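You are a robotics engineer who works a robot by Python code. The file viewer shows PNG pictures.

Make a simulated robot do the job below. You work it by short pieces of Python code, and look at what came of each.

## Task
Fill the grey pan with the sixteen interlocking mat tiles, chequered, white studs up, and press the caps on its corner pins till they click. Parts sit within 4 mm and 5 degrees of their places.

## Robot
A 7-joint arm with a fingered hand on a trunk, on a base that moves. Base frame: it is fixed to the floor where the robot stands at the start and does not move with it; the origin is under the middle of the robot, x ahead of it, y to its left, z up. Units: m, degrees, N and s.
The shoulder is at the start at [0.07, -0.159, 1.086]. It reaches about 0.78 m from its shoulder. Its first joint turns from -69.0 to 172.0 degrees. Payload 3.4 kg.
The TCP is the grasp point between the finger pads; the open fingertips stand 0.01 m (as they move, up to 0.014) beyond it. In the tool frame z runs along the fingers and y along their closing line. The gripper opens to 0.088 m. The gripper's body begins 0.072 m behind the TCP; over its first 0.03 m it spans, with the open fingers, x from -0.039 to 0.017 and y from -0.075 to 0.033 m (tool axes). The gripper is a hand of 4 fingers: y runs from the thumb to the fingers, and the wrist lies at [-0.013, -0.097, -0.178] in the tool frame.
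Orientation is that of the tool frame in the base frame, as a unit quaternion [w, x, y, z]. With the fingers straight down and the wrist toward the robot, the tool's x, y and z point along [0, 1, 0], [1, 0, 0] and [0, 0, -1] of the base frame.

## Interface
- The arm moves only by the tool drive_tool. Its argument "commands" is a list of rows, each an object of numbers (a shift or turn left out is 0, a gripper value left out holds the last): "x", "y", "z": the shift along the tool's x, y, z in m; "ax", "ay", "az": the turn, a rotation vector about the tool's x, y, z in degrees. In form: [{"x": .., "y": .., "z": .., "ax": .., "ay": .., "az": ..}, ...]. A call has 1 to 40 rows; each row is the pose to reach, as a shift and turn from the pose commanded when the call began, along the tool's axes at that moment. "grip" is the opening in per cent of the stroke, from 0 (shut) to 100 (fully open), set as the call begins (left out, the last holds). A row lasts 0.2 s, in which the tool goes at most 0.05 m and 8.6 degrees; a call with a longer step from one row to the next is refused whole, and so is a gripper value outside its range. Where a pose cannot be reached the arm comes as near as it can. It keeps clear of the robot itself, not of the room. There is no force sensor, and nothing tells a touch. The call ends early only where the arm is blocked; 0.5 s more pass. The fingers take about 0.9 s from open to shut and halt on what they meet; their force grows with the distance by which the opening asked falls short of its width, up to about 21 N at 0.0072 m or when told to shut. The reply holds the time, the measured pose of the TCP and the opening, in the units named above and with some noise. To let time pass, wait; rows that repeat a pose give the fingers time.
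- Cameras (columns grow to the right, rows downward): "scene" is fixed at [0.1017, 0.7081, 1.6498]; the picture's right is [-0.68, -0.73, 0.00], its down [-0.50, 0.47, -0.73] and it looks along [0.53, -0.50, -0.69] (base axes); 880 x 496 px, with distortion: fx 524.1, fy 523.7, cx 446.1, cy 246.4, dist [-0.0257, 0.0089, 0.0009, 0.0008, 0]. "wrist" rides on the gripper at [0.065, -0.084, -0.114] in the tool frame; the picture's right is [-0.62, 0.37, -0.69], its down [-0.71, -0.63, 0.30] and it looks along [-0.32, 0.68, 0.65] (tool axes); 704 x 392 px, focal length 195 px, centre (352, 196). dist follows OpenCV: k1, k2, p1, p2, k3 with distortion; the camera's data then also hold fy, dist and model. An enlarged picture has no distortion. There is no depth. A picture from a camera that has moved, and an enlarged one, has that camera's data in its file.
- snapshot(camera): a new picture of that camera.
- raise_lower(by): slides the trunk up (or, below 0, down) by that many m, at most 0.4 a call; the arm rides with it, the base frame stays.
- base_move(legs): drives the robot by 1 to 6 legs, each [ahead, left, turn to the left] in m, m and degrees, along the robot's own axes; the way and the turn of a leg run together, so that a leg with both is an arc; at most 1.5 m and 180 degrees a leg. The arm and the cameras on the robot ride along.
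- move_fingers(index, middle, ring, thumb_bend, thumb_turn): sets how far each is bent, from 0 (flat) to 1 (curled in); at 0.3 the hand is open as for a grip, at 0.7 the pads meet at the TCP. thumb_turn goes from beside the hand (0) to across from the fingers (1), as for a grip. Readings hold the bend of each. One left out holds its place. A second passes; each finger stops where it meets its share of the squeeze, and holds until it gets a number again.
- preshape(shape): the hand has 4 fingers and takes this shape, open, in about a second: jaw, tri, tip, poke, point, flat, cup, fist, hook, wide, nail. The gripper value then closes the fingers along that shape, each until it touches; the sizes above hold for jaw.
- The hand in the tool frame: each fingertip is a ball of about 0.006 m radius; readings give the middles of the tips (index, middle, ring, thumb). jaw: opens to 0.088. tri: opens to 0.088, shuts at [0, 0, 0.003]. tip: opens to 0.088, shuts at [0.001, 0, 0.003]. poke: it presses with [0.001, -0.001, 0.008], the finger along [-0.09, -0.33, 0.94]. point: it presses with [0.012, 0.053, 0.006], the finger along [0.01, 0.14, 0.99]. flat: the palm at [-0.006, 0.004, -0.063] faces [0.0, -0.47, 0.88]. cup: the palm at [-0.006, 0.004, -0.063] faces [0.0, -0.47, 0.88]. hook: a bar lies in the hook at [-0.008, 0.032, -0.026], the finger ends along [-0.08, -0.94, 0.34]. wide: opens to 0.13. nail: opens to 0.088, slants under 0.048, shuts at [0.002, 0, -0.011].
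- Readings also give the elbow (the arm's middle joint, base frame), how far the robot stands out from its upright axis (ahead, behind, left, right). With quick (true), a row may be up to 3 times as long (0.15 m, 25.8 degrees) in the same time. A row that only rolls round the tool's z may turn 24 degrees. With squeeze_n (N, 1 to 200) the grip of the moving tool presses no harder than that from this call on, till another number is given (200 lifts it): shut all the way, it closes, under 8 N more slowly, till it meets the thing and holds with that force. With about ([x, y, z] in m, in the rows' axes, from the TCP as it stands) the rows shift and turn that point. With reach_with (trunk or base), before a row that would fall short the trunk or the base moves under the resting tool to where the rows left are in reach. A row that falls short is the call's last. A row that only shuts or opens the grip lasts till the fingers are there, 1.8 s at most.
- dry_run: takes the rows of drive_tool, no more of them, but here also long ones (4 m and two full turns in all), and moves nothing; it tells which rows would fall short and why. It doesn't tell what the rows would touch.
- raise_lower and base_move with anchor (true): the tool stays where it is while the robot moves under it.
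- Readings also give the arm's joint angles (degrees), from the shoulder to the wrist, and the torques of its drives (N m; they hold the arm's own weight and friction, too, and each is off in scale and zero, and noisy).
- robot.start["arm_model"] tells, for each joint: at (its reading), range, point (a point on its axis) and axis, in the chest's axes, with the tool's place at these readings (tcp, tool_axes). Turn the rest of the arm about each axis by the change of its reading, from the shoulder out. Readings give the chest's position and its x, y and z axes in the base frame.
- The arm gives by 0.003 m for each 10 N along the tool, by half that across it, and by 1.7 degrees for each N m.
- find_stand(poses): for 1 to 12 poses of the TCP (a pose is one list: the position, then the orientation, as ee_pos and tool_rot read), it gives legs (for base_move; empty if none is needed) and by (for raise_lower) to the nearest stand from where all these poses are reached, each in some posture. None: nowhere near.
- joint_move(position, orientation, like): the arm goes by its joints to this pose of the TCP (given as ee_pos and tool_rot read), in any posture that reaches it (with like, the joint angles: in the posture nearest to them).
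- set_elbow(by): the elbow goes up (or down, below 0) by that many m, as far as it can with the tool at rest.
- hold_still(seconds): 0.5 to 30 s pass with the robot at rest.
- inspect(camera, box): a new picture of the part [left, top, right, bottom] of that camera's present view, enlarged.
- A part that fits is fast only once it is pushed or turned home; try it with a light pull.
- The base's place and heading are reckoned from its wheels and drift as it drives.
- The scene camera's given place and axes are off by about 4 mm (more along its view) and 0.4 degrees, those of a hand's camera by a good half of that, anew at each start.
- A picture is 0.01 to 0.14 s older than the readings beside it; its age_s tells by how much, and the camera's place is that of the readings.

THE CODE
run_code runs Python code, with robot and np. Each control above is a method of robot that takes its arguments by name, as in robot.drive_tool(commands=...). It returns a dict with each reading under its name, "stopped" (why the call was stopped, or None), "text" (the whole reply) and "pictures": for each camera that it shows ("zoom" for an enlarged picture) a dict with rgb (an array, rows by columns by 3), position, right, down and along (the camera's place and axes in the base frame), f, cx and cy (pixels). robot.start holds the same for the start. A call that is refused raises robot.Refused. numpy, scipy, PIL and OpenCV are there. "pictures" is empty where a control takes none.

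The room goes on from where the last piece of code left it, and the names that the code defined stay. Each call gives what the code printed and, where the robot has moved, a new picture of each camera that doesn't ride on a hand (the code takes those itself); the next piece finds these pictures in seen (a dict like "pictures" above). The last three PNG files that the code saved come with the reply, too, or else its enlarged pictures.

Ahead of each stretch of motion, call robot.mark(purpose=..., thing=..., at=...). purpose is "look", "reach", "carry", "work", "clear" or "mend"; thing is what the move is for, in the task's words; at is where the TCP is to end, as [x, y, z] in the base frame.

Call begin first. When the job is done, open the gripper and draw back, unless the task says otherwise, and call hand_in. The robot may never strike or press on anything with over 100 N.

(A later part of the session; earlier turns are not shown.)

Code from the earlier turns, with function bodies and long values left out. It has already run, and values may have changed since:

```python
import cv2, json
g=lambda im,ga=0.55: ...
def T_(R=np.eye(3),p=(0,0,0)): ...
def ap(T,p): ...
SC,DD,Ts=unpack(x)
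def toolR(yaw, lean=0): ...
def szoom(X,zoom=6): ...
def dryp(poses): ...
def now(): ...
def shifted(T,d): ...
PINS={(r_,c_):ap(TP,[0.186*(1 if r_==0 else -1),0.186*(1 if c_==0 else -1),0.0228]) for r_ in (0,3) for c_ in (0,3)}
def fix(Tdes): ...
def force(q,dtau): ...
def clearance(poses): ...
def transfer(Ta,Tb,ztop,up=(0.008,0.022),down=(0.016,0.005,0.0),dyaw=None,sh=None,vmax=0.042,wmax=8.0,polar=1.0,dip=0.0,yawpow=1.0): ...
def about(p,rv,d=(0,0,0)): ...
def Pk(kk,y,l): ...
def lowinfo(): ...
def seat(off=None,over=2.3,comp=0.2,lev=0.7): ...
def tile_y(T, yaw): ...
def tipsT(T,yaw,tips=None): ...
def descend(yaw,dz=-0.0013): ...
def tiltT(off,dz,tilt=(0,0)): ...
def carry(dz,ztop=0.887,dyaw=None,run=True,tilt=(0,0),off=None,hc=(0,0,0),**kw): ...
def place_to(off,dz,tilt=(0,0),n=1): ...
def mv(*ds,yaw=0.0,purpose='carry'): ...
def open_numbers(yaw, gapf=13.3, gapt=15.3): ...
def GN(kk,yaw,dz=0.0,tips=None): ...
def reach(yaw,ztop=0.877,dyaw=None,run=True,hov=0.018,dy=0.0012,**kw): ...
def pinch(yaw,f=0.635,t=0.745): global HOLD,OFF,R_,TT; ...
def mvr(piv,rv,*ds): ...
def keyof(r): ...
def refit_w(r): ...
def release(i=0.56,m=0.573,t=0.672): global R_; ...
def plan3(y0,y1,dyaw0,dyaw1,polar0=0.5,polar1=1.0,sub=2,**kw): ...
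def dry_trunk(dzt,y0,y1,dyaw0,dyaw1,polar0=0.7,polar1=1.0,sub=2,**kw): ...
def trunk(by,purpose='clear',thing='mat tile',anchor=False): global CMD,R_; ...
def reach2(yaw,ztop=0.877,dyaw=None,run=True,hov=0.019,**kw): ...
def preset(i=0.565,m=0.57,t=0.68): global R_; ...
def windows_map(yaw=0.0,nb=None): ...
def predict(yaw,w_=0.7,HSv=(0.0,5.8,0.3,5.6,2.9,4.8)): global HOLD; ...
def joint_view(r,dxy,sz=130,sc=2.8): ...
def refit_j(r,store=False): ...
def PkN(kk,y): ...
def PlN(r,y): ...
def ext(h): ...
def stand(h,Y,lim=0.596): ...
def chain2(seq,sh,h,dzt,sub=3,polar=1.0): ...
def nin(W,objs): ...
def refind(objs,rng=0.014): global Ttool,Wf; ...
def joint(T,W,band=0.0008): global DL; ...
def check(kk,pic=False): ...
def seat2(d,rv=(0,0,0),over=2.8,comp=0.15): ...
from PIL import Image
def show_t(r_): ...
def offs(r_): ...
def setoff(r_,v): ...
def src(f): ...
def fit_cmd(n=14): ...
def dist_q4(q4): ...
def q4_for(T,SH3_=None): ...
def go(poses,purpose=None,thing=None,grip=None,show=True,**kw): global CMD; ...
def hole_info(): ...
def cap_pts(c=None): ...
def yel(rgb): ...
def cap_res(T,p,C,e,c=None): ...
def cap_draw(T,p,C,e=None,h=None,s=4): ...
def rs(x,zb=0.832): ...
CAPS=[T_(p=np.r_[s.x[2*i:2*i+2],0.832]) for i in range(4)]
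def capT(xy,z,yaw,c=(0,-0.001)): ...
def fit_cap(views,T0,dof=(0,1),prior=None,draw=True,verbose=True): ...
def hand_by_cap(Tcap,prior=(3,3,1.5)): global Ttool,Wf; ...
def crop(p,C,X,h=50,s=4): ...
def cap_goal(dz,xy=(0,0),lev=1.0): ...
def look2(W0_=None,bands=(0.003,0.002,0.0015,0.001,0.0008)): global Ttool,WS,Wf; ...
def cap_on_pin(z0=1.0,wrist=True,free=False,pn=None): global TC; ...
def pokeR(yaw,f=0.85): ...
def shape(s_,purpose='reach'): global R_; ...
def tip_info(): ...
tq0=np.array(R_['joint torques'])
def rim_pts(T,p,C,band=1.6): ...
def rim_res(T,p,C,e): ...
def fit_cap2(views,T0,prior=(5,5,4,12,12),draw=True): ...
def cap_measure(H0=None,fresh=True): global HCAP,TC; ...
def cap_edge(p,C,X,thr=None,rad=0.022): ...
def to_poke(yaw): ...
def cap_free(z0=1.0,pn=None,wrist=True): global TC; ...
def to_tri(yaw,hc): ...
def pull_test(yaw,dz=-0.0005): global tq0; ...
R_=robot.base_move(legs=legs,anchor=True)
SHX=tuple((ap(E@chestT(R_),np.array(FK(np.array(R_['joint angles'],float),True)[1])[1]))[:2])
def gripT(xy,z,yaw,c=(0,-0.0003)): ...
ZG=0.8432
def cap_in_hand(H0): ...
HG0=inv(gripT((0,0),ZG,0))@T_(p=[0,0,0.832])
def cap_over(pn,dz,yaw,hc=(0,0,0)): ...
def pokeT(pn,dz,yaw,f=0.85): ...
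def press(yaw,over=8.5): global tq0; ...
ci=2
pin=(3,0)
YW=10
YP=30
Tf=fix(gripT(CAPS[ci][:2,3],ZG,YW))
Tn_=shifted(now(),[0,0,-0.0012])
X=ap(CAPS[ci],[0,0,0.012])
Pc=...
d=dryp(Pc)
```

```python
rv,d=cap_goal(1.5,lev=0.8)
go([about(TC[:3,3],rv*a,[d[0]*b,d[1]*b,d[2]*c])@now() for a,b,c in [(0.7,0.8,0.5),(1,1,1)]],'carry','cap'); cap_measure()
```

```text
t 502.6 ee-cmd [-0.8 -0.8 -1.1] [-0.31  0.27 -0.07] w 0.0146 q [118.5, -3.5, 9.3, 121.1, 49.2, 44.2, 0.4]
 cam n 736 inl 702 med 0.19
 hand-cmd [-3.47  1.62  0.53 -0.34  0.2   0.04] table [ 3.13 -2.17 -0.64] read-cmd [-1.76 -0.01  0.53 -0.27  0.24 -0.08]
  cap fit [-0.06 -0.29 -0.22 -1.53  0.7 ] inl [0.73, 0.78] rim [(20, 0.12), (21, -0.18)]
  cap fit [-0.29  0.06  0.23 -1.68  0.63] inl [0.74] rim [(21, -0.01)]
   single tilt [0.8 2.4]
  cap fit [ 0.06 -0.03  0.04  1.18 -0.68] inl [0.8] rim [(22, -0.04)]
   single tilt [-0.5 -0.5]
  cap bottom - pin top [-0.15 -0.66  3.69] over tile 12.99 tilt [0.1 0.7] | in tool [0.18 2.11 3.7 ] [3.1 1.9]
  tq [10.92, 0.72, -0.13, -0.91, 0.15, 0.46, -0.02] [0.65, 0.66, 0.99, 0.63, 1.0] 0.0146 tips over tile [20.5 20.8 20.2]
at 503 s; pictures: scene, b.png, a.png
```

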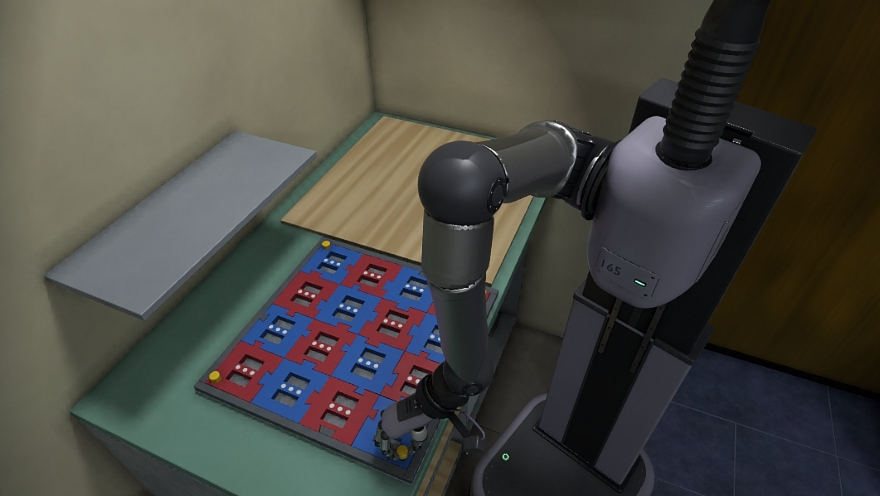

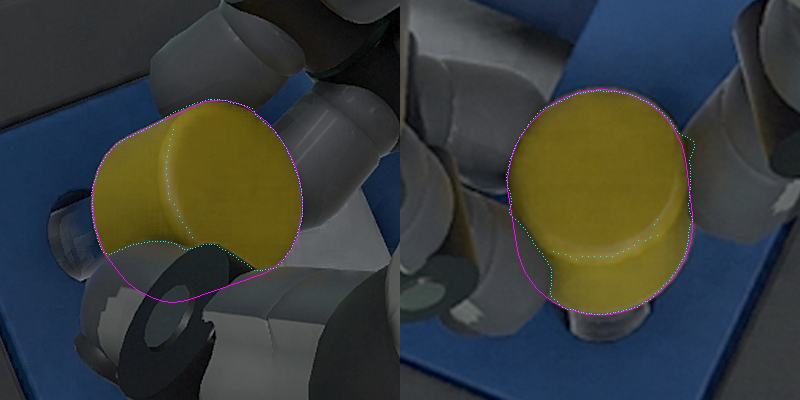

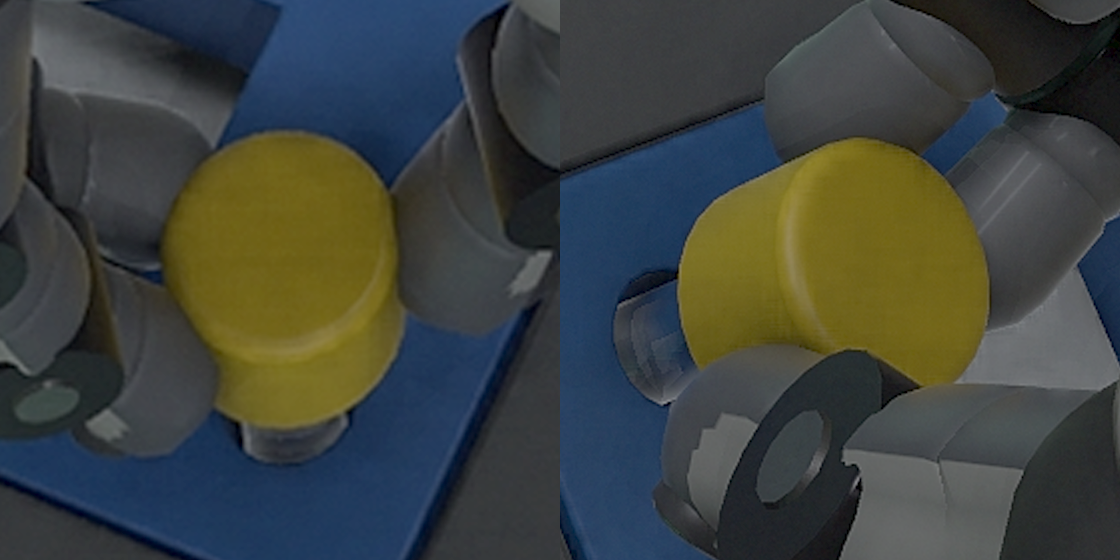

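```python
rv,d=cap_goal(0,lev=0.5)
go([about(TC[:3,3],rv*a,[d[0]*b,d[1]*b,z])@now() for a,b,z in [(0.8,0.9,-2.2),(1,1,-6.0),(1,1,-10.2)]],'carry','cap'); cap_measure()
```

```text
t 504.1 ee-cmd [ 0.2 -1.1  0.8] [ 0.03 -0.05 -0.06] w 0.0143 q [116.2, -3.8, 9.1, 119.5, 48.6, 44.7, 1.0]
 cam n 639 inl 603 med 0.21
 hand-cmd [-3.11  1.27  1.09 -0.05 -0.13  0.06] table [ 2.65 -2.   -1.2 ] read-cmd [-0.69 -0.68  0.48 -0.   -0.16 -0.08]
  cap fit [ 0.09  0.11  0.15  0.16 -0.09] inl [0.69, 0.76] rim [(19, 0.1), (20, -0.13)]
  cap fit [-0.08  0.12 -0.03 -1.41  0.9 ] inl [0.72] rim [(20, -0.01)]
   single tilt [1. 2.]
  cap fit [ 0.02 -0.02  0.2   1.14 -1.32] inl [0.81] rim [(22, -0.0)]
   single tilt [-1.2 -0.5]
  cap bottom - pin top [-0.4   0.22 -6.92] over tile 2.38 tilt [0.1 0.6] | in tool [0.24 2.25 3.56] [3.1 1.7]
  tq [10.66, -0.25, 0.45, -0.99, 0.02, 0.4, 0.04] [0.65, 0.65, 0.99, 0.64, 1.0] 0.0143 tips over tile [9.8 8.2 9.8]
at 504 s; pictures: scene, b.png, a.png
```

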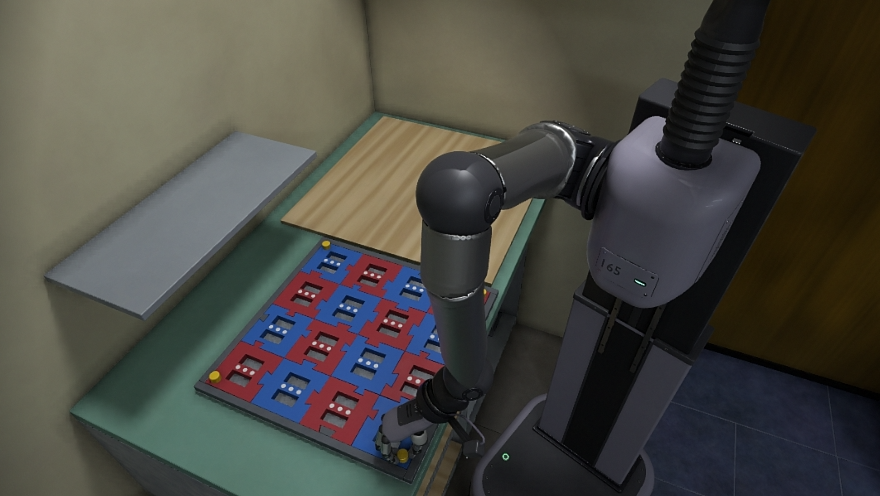

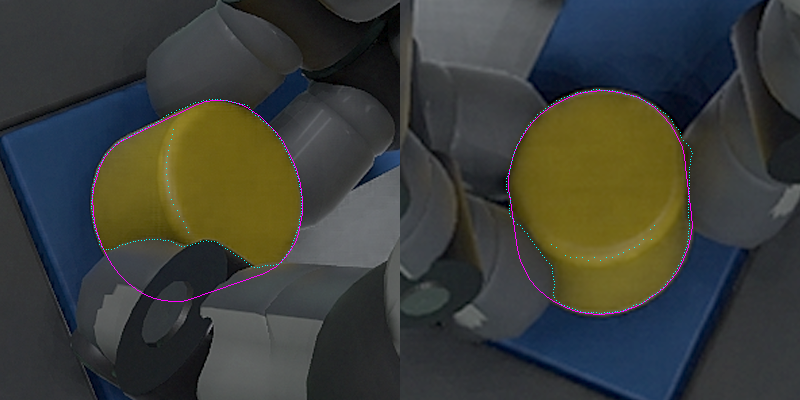

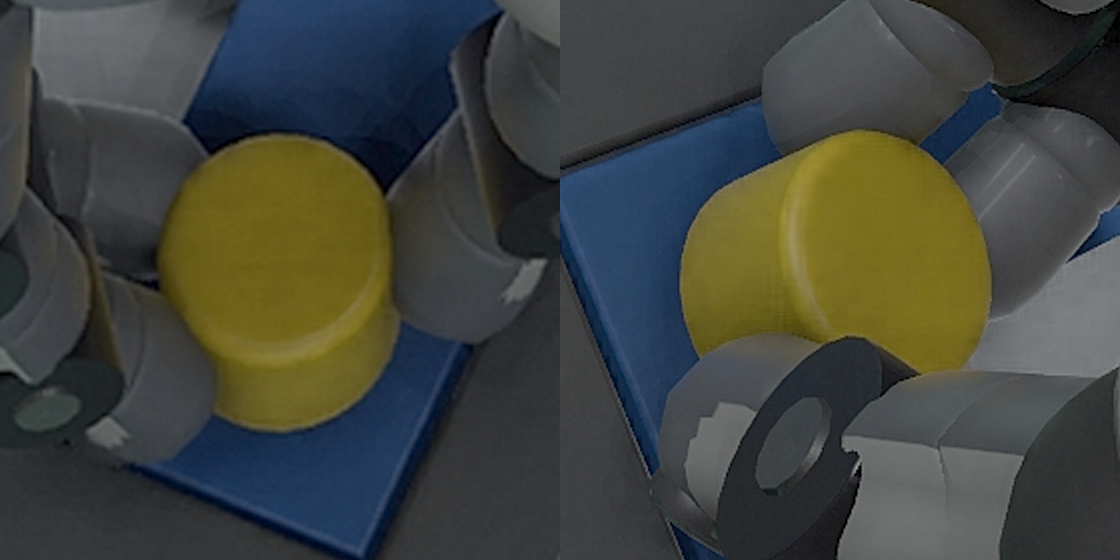

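```python
to_poke(YP)
```

```text
every row is in reach [120, 121, 122, 124, 124, 124] 0.363
t 506.9 ee-cmd [0.8 0.8 0.3] [-0.    0.18 -0.03] w 0.0315 q [114.2, -9.2, 11.7, 123.6, 49.6, 64.4, 9.2]
poke [0.67, 0.91, 0.91, 1.0, 0.92] 0.0002 [[2.4, 5.6, 4.1], [-7.3, -2.5, -37.1], [-20.6, -5.3, -40.7], [10.9, 0.8, -30.2]]
 cam n 1041 inl 959 med 0.19
 hand-cmd table [ 3.42 -0.88 -1.11] [-0.09  0.08 -0.07]
  tips - cap top [[2.2, 3.1, 18.8], [-8.0, -17.7, 55.1], [-4.3, -31.2, 56.7], [-13.2, 0.9, 50.9]] TIP [-1.8 -0.4 13.1] [0.67, 0.91, 0.91, 1.0, 0.92]
  single view gap 1.18
  single view gap 0.64
  cap fit [-0.37  0.41  0.14] inl [0.86, 0.67]
  cap-pin [-0.37  0.41] over tile 1.54 tilt [0. 0.]
at 509 s; pictures: scene, b.png, a.png
```

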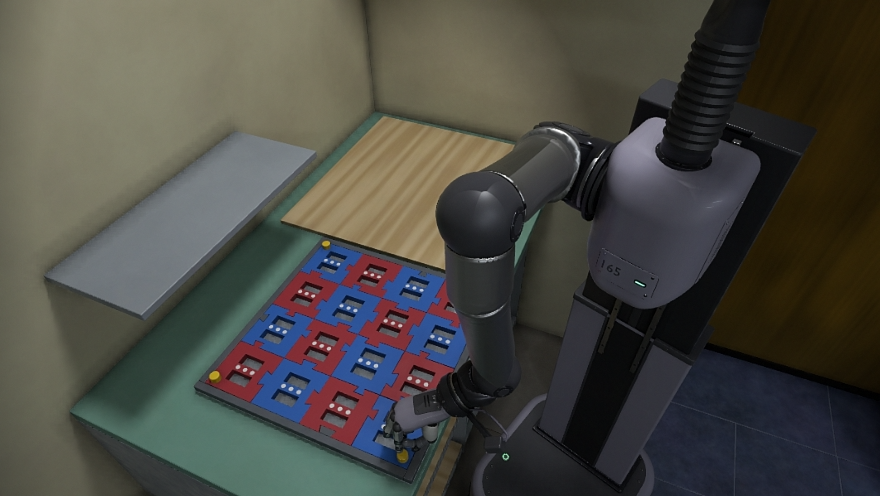

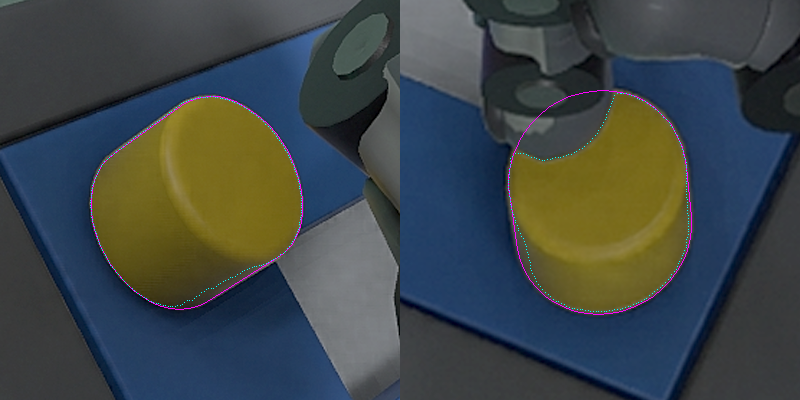

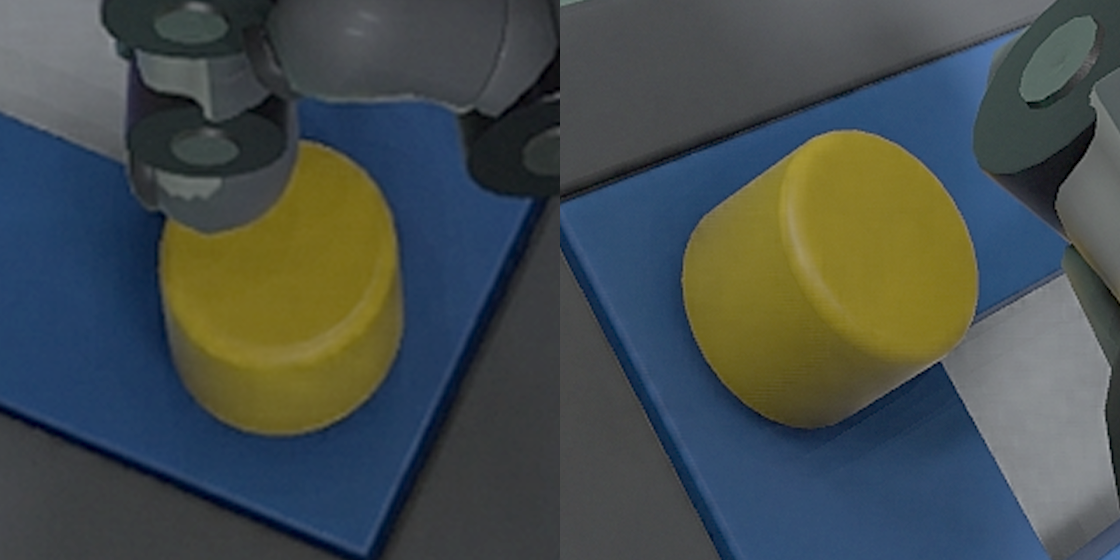

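```python
press(YP,over=8.5)
```

```text
[ -0.5  -1.5 -13.1]
t 510.1 ee-cmd [ 1.1  0.5 -7.2] [-0.76  0.45 -0.13] w 0.0002 q [109.6, -6.2, 12.8, 121.1, 47.8, 68.5, 7.9]
 cam n 745 inl 695 med 0.23
 hand-cmd table [ 2.26 -1.29  6.81] [-0.8   0.34  0.06]
  tips - cap top [[-2.5, -1.3, 5.7], [-9.9, -20.3, 42.4], [-7.9, -34.4, 47.4], [-15.5, -8.6, 39.3]] TIP [-2.9 -2.  -0.6] [0.71, 0.93, 0.95, 1.0, 1.0]
  cap fit [ 0.07  0.17  0.13 -0.13 -0.07] inl [0.56, 0.56] rim [(31, 0.07), (20, -0.11)]
  cap-pin [0.07 0.15] over tile 0.43 tilt [-0.1  0.1]
[4.39, 0.71, 0.96, 0.99, -0.13, -1.74, -0.24] (array([  0.2,   5.3, -15.1]), array([-0.29,  0.61,  0.05,  0.13, -0.09,  0.06, -0.05]))
at 510 s; pictures: scene, b.png, a.png
```

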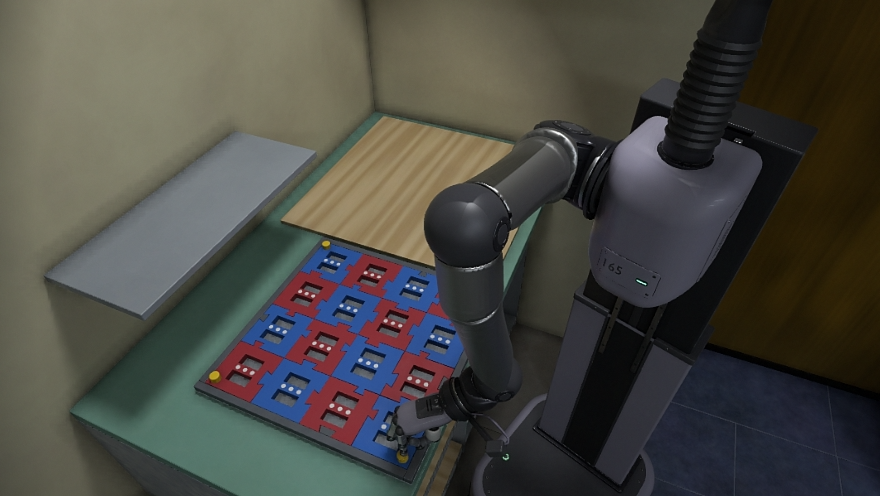

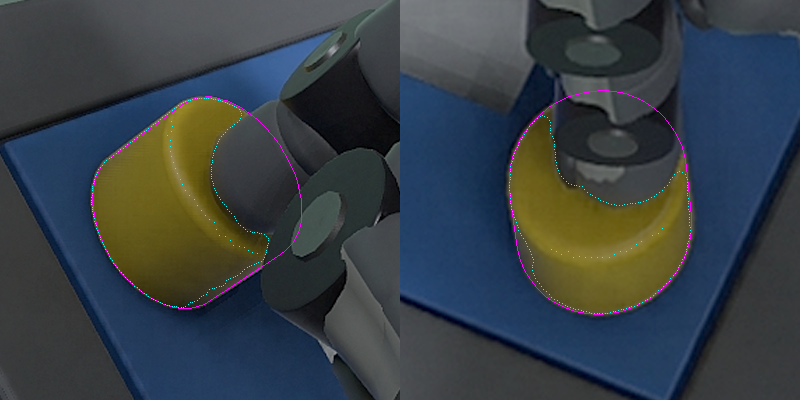

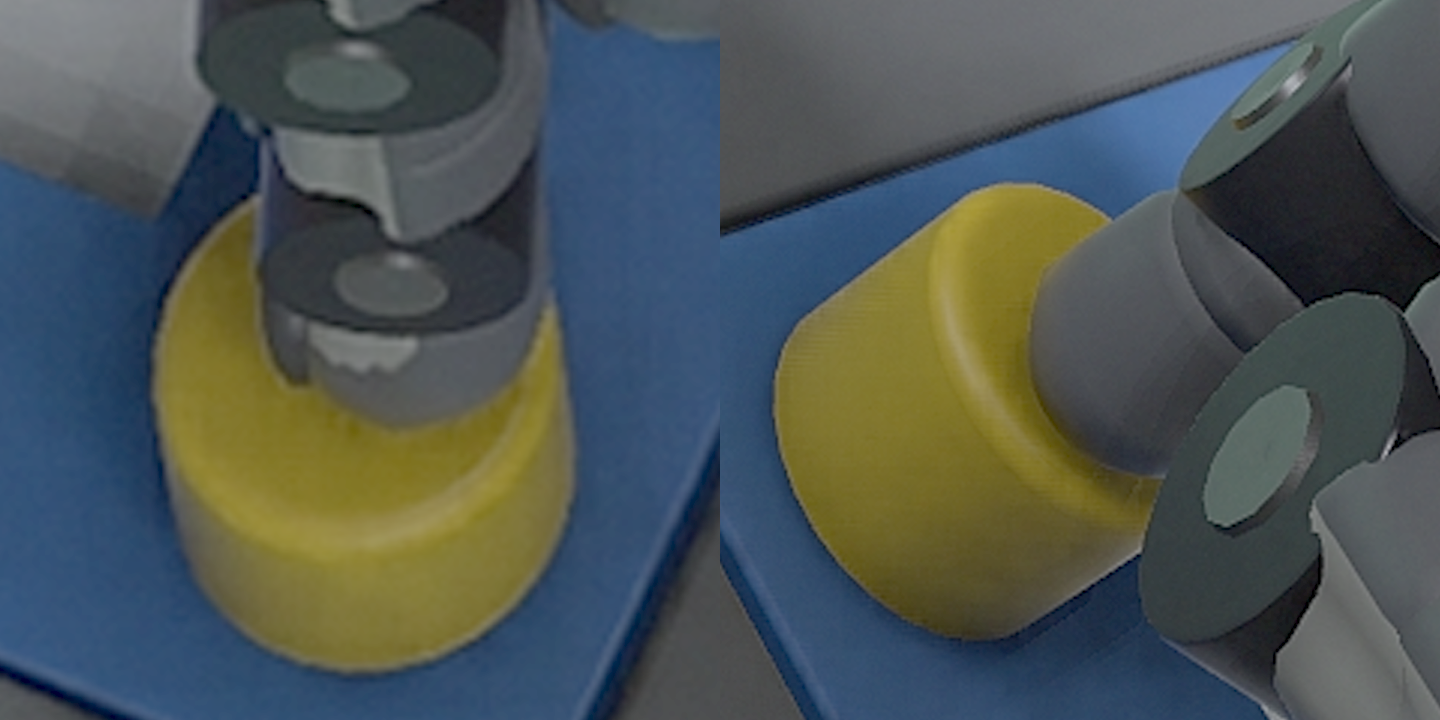

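```python
to_tri(YP,(3.0,-1.5,-1.1))
```

```text
every row is in reach [123, 124, 123, 122, 121] 0.359
t 511.6 ee-cmd [ 0.6 -0.7 -0.1] [ 0.07 -0.15  0.08] w 0.0002 q [119.5, 1.9, 12.6, 120.1, 55.5, 45.7, -11.7]
tri [0.32, 0.35, 0.95, 0.33, 0.98] 0.0795 [[6.8, 49.2, 3.3], [-8.2, 43.0, 4.0], [-20.2, -6.2, -45.9], [-0.4, -47.6, 1.9]]
 cam n 1053 inl 966 med 0.17
 hand-cmd table [ 2.55 -1.7  -0.39] [-0.12 -0.13  0.23]
  cap fit [-0.05  0.13  0.12 -0.08  1.52] inl [0.87, 0.8] rim [(29, 0.09), (22, -0.12)]
  cap-pin [-0.21  0.12] over tile 0.32 tilt [1.5 0.1]
  tips - cap top [[39.3, 30.4, 14.0], [41.4, 14.3, 13.3], [4.5, -20.5, 63.1], [-41.1, -23.9, 15.2]] TIP [-1.4  0.4  9.2] [0.32, 0.35, 0.95, 0.33, 0.98]
at 514 s; pictures: scene, b.png, a.png
```

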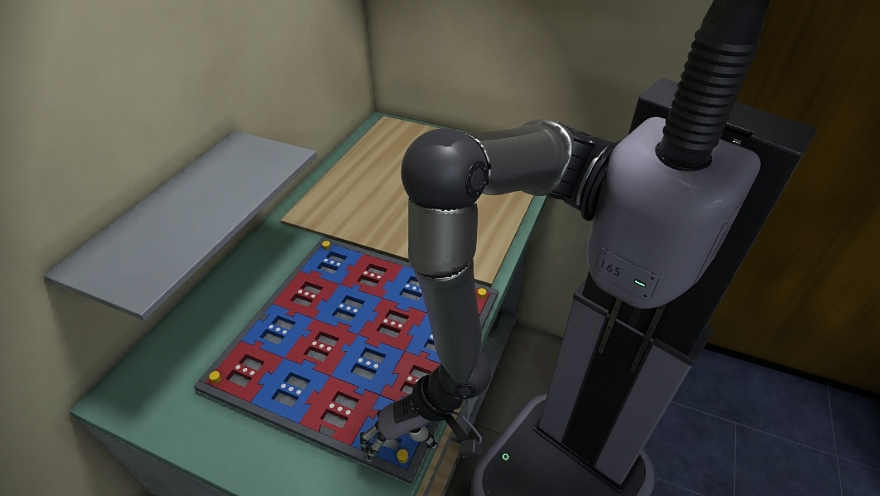

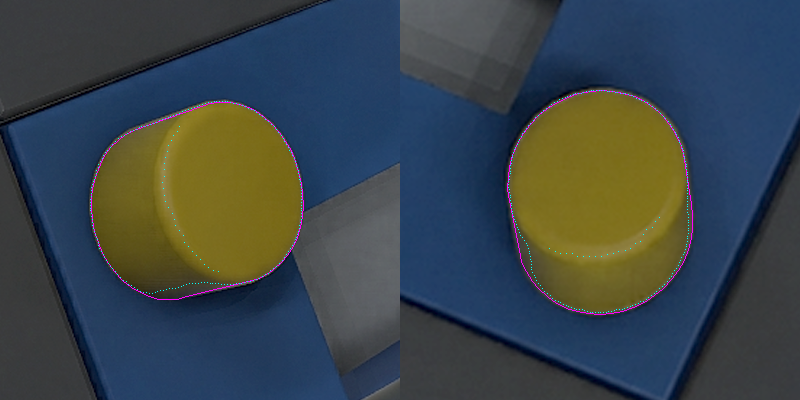

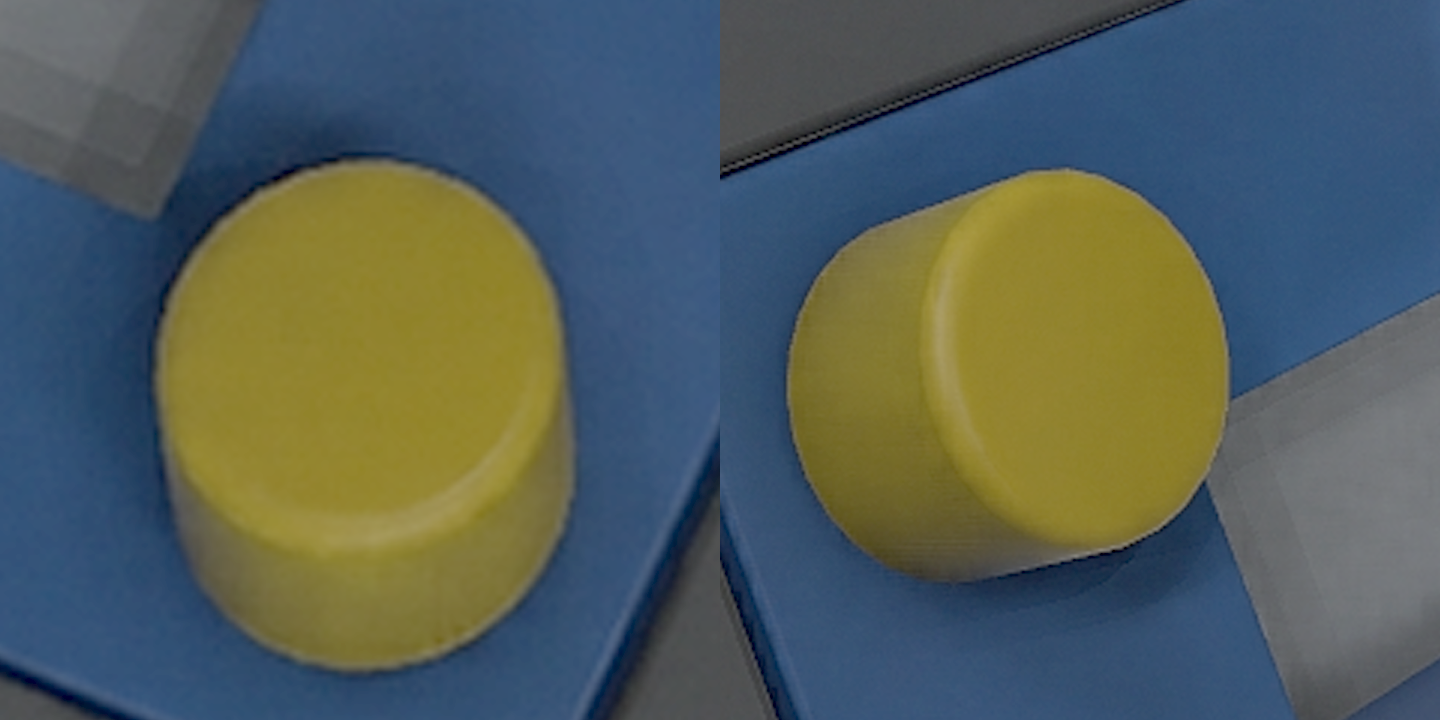

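```python
pull_test(YP,dz=-0.0008)
```

```text
t 516.0 ee-cmd [1.3 0.8 0.1] [-0.37  0.2  -0.05] w 0.0196 q [115.4, 1.9, 12.1, 117.8, 52.2, 46.6, -9.2]
 cam n 704 inl 654 med 0.17
 hand-cmd table [ 1.87 -1.75 -1.28] [-0.3   0.18 -0.1 ]
  tips - cap top [[9.8, 14.7, -5.8], [15.3, 0.2, -5.4], [4.4, -21.1, 44.9], [-15.2, -8.4, -4.2]] TIP [ -1.7   0.6 -10.2] [0.61, 0.64, 0.96, 0.6, 1.0]
  single view gap 0.26
  single view gap 0.45
  cap fit [-0.07  0.19  0.31] inl [0.73, 0.81]
  cap-pin [-0.07  0.19] over tile 0.51 tilt [0. 0.]
t 517.1 ee-cmd [ 0.5 -1.3  3.7] [-0.22  0.27 -0.05] w 0.0137 q [115.9, 1.9, 12.2, 118.1, 52.4, 46.5, -9.4]
 cam n 732 inl 686 med 0.18
 hand-cmd table [ 2.09 -1.48 -2.52] [-0.3   0.16 -0.11]
  tips - cap top [[7.3, 12.4, -2.9], [12.4, -0.4, -2.0], [7.3, -20.4, 53.6], [-12.7, -6.2, -2.7]] TIP [-1.4  0.9 -7.7] [0.65, 0.67, 1.0, 0.63, 1.0]
  single view gap 0.29
  single view gap 0.45
  cap fit [0.13 0.25 0.12] inl [0.68, 0.69]
  cap-pin [0.13 0.25] over tile 0.32 tilt [0. 0.]
[12.47, 0.51, -0.44, -2.31, -0.03, 1.22, 0.09] (array([-0.7, -1.8,  4.2]), array([ 0.25,  0.53, -0.12, -0.02, -0.01, -0.06, -0.03]))
at 517 s; pictures: scene, b.png, a.png, c.png
```

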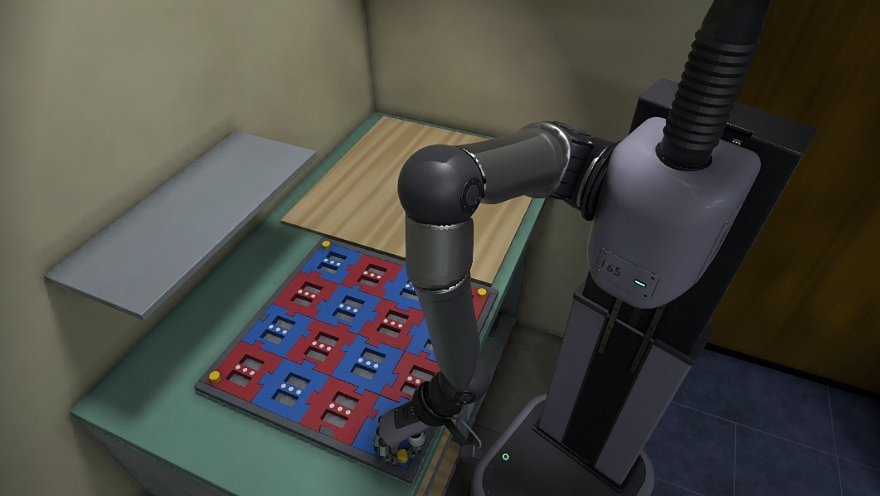

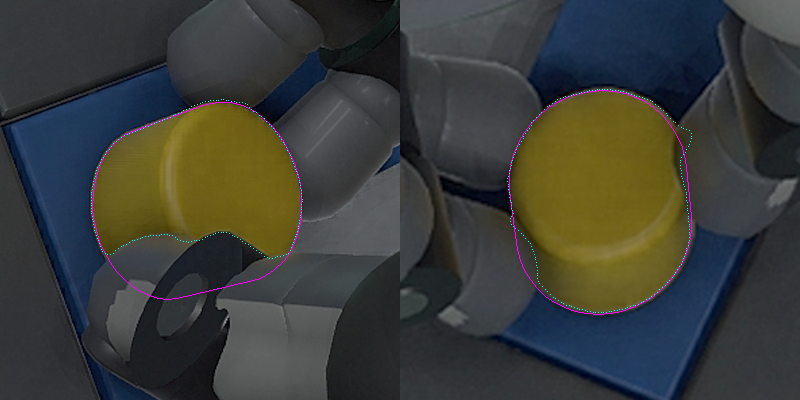

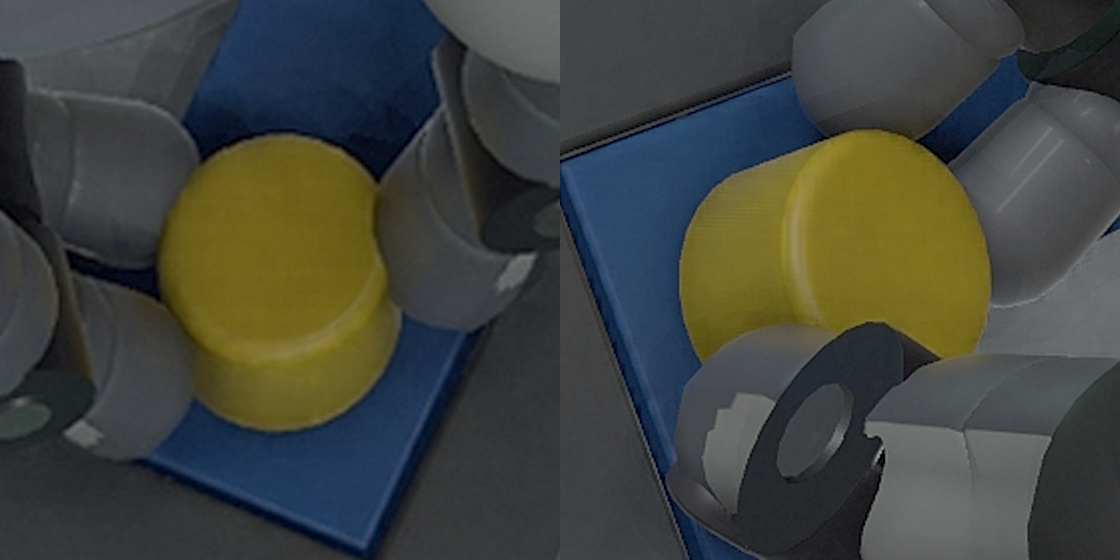

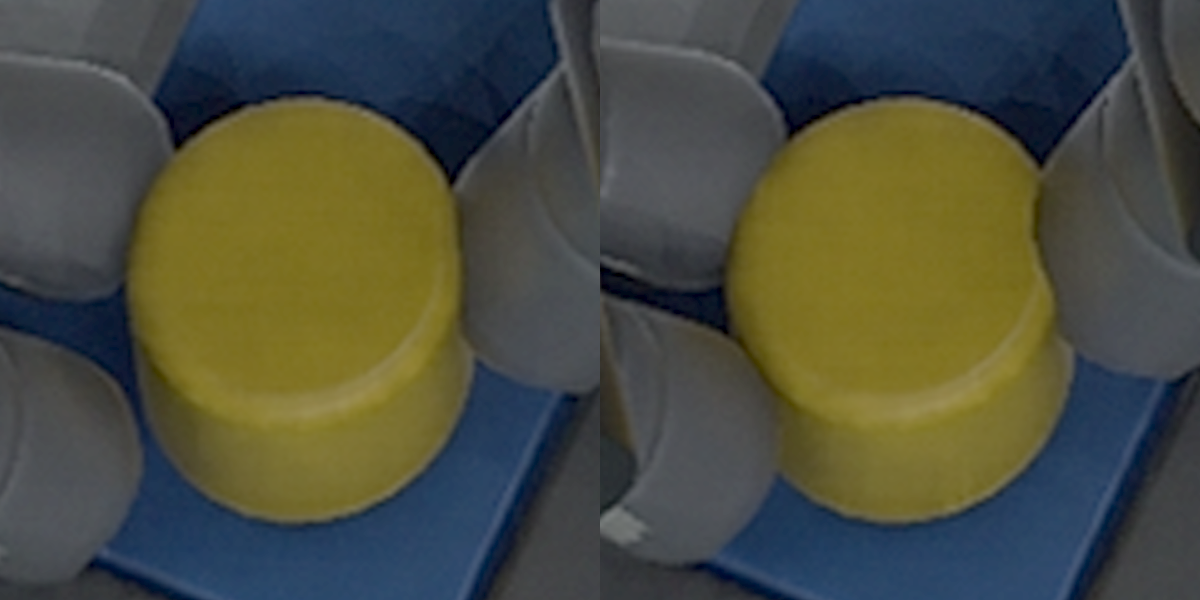

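```python
go([shifted(now(),[0,0,z]) for z in (0.0012,0.0022)],'work','cap')
look2(); tip_info(); cap_on_pin(z0=0.2)
print(R_['joint torques'],force(R_['joint angles'],np.array(R_['joint torques'])-tq0))
```

```text
t 518.0 ee-cmd [ 1.1 -0.3  1.8] [-0.37  0.2  -0.05] w 0.0131 q [116.4, 1.9, 12.3, 118.5, 52.7, 46.5, -9.5]
 cam n 754 inl 699 med 0.17
 hand-cmd table [ 1.92 -1.68 -2.34] [-0.34  0.16 -0.07]
  tips - cap top [[7.2, 12.2, -0.5], [12.2, -0.6, 0.4], [7.1, -20.6, 56.0], [-12.9, -6.4, -0.3]] TIP [-1.6  0.7 -5.4] [0.65, 0.66, 1.0, 0.63, 1.0]
  single view gap 0.19
  single view gap 0.37
  cap fit [-0.02  0.23  0.24] inl [0.6, 0.62]
  cap-pin [-0.02  0.23] over tile 0.44 tilt [0. 0.]
[13.38, 0.19, -0.04, -2.25, -0.02, 1.19, 0.06] (array([-0.8, -0.4,  7.2]), array([ 0.45,  0.37, -0.26, -0.13,  0.04, -0.11, -0.07]))
at 518 s; pictures: scene, b.png, a.png
```

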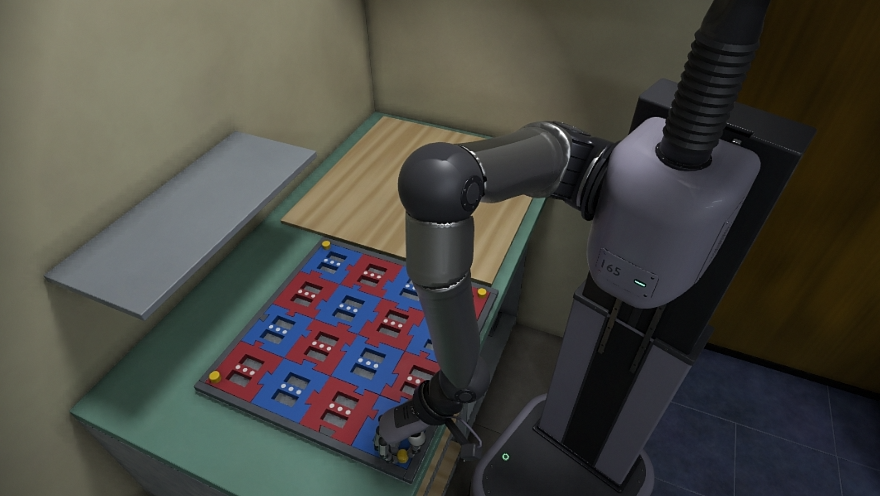

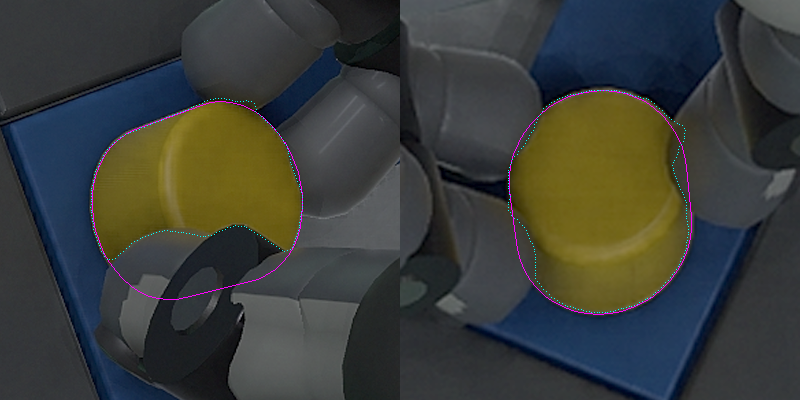

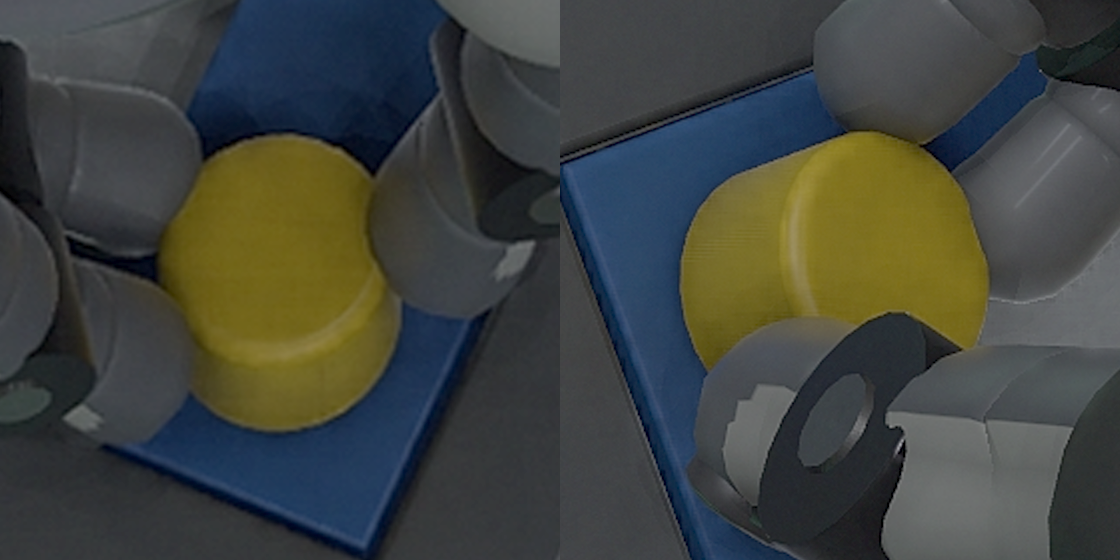

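```python
Tend=T_(toolR(50),[0.47,0.33,0.96])
Pn=transfer(now(),Tend,0.96,up=(0.003,0.016,0.035),down=(0.0,),polar=1.0,sh=SHX)
d=dryp(Pn); print(len(Pn),d,[int(q4_for(p)) for p in Pn]); print(np.round([p[:3,3] for p in Pn],3)); assert d.startswith('every') and max(q4_for(p) for p in Pn)<135
go(Pn,'clear','cap',grip=100,squeeze_n=200)
```

```text
9 every row is in reach [120, 122, 124, 126, 128, 128, 127, 125, 124]
[[0.596 0.283 0.858]
 [0.596 0.283 0.871]
 [0.596 0.283 0.89 ]
 [0.593 0.285 0.908]
 [0.586 0.289 0.94 ]
 [0.557 0.303 0.96 ]
 [0.519 0.318 0.96 ]
 [0.488 0.326 0.959]
 [0.47  0.33  0.96 ]]
t 520.4 ee-cmd [2.3 2.2 0.8] [ 0.21 -0.15 -0.24] w 0.0855 q [137.3, -8.5, 28.5, 121.3, 73.9, 39.7, -34.4]
at 520 s; pictures: scene
```

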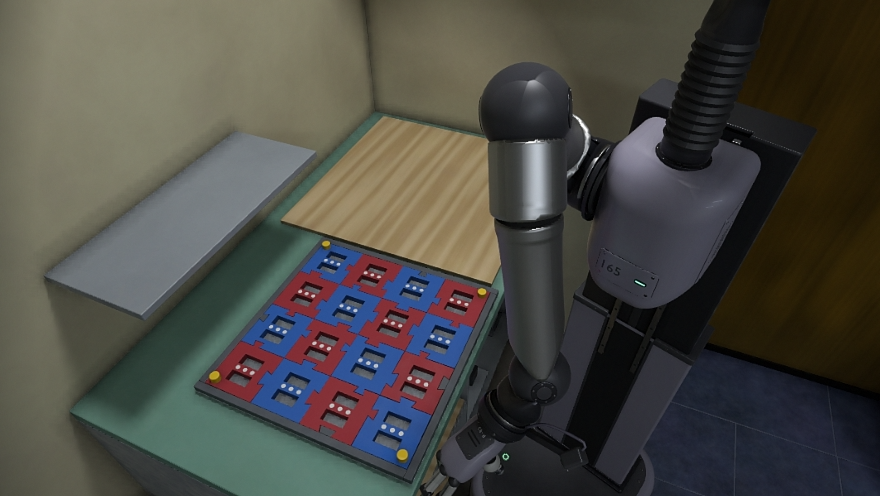

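```python
for a_ in range(4):
    for b_ in range(4): check(keyof((a_,b_)))
THR=0.55; ims=[]
for pn in PINS:
    cap_on_pin(z0=0.3,wrist=False,pn=pn); X=np.r_[PINS[pn][:2],0.844]; ims.append(g(crop(szoom(X,6),SC,X,h=70,s=2.5),0.75))
Image.fromarray(np.hstack(ims)).save('b.png')
p=robot.inspect(camera='scene',box=[110,225,590,496])['pictures']['zoom']; Image.fromarray(cv2.resize(g(p['rgb'],0.8),None,fx=1.5,fy=1.5,interpolation=cv2.INTER_CUBIC)).save('a.png')
```

```text
placed (0, 0) R [-0.03  0.26 -0.43] n 229 med 0.1 dl 0.36
placed (0, 1) B [-0.35  0.21 -0.32] n 253 med 0.08 dl 0.27
placed (0, 2) R [-0.28  0.06 -0.19] n 244 med 0.12 dl 0.06
placed (0, 3) B [-0.22  0.3  -0.13] n 226 med 0.1 dl -0.01
placed (1, 0) B [-0.06  0.62 -0.01] n 245 med 0.16 dl 0.37
placed (1, 1) R [-0.06  0.6   0.08] n 252 med 0.05 dl -0.02
placed (1, 2) B [0.02 0.3  0.08] n 255 med 0.12 dl 0.31
placed (1, 3) R [-0.24  0.37  0.23] n 244 med 0.14 dl 0.08
placed (2, 0) R [ 0.43  0.58 -0.03] n 254 med 0.09 dl -0.16
placed (2, 1) B [0.26 0.2  0.25] n 255 med 0.1 dl 0.36
placed (2, 2) R [ 0.22 -0.11  0.18] n 252 med 0.07 dl -0.07
placed (2, 3) B [ 0.36 -0.35  0.21] n 254 med 0.13 dl 0.23
placed (3, 0) B [0.25 0.4  0.25] n 235 med 0.09 dl 0.32
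placed (3, 1) R [ 0.14  0.04 -0.16] n 255 med 0.06 dl 0.16
placed (3, 2) B [-0.13 -0.59  0.37] n 244 med 0.12 dl -0.13
placed (3, 3) R [ 0.27 -0.44 -0.01] n 229 med 0.1 dl 0.28
  single view gap 0.67
  cap fit [-0.39  0.32  0.98] inl [1.0]
  cap-pin [-0.39  0.32] over tile 1.28 tilt [0. 0.]
  single view gap 1.1
  cap fit [0.22 0.04 0.65] inl [0.54]
  cap-pin [0.22 0.04] over tile 0.95 tilt [0. 0.]
  single view gap 0.35
  cap fit [ 0.13 -0.14 -0.35] inl [0.68]
  cap-pin [ 0.13 -0.14] over tile -0.05 tilt [0. 0.]
  single view gap 0.59
  cap fit [-0.04  0.1   0.41] inl [0.81]
  cap-pin [-0.04  0.1 ] over tile 0.71 tilt [0. 0.]
at 520 s; pictures: b.png, a.png
```

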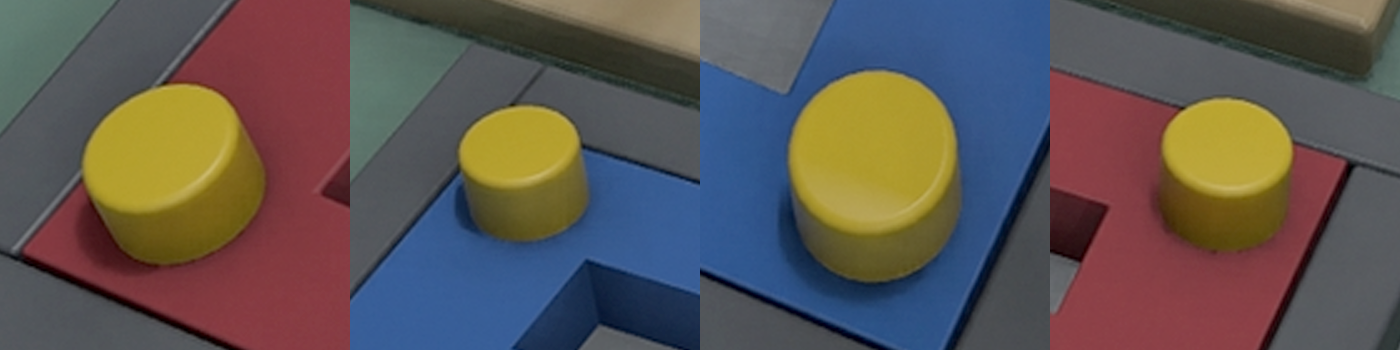

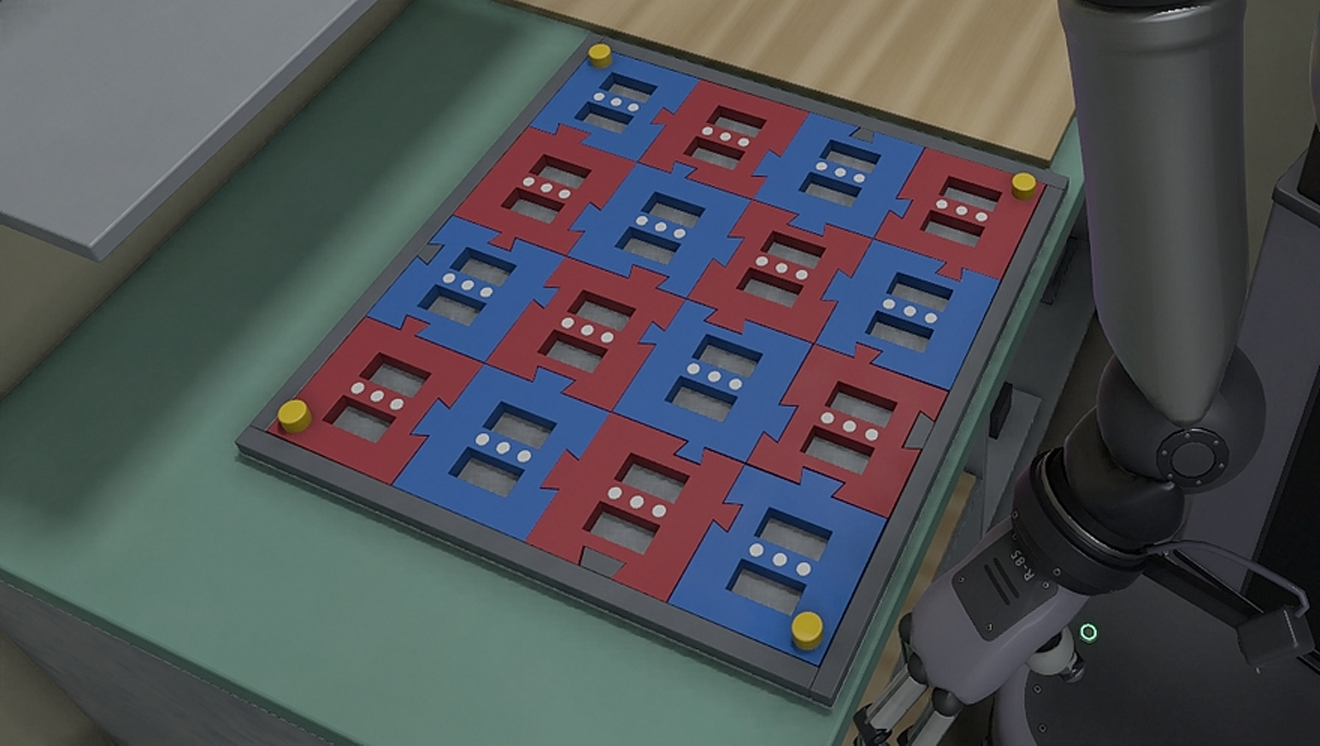

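Request:
hand_in()

```text
Handed in.
```

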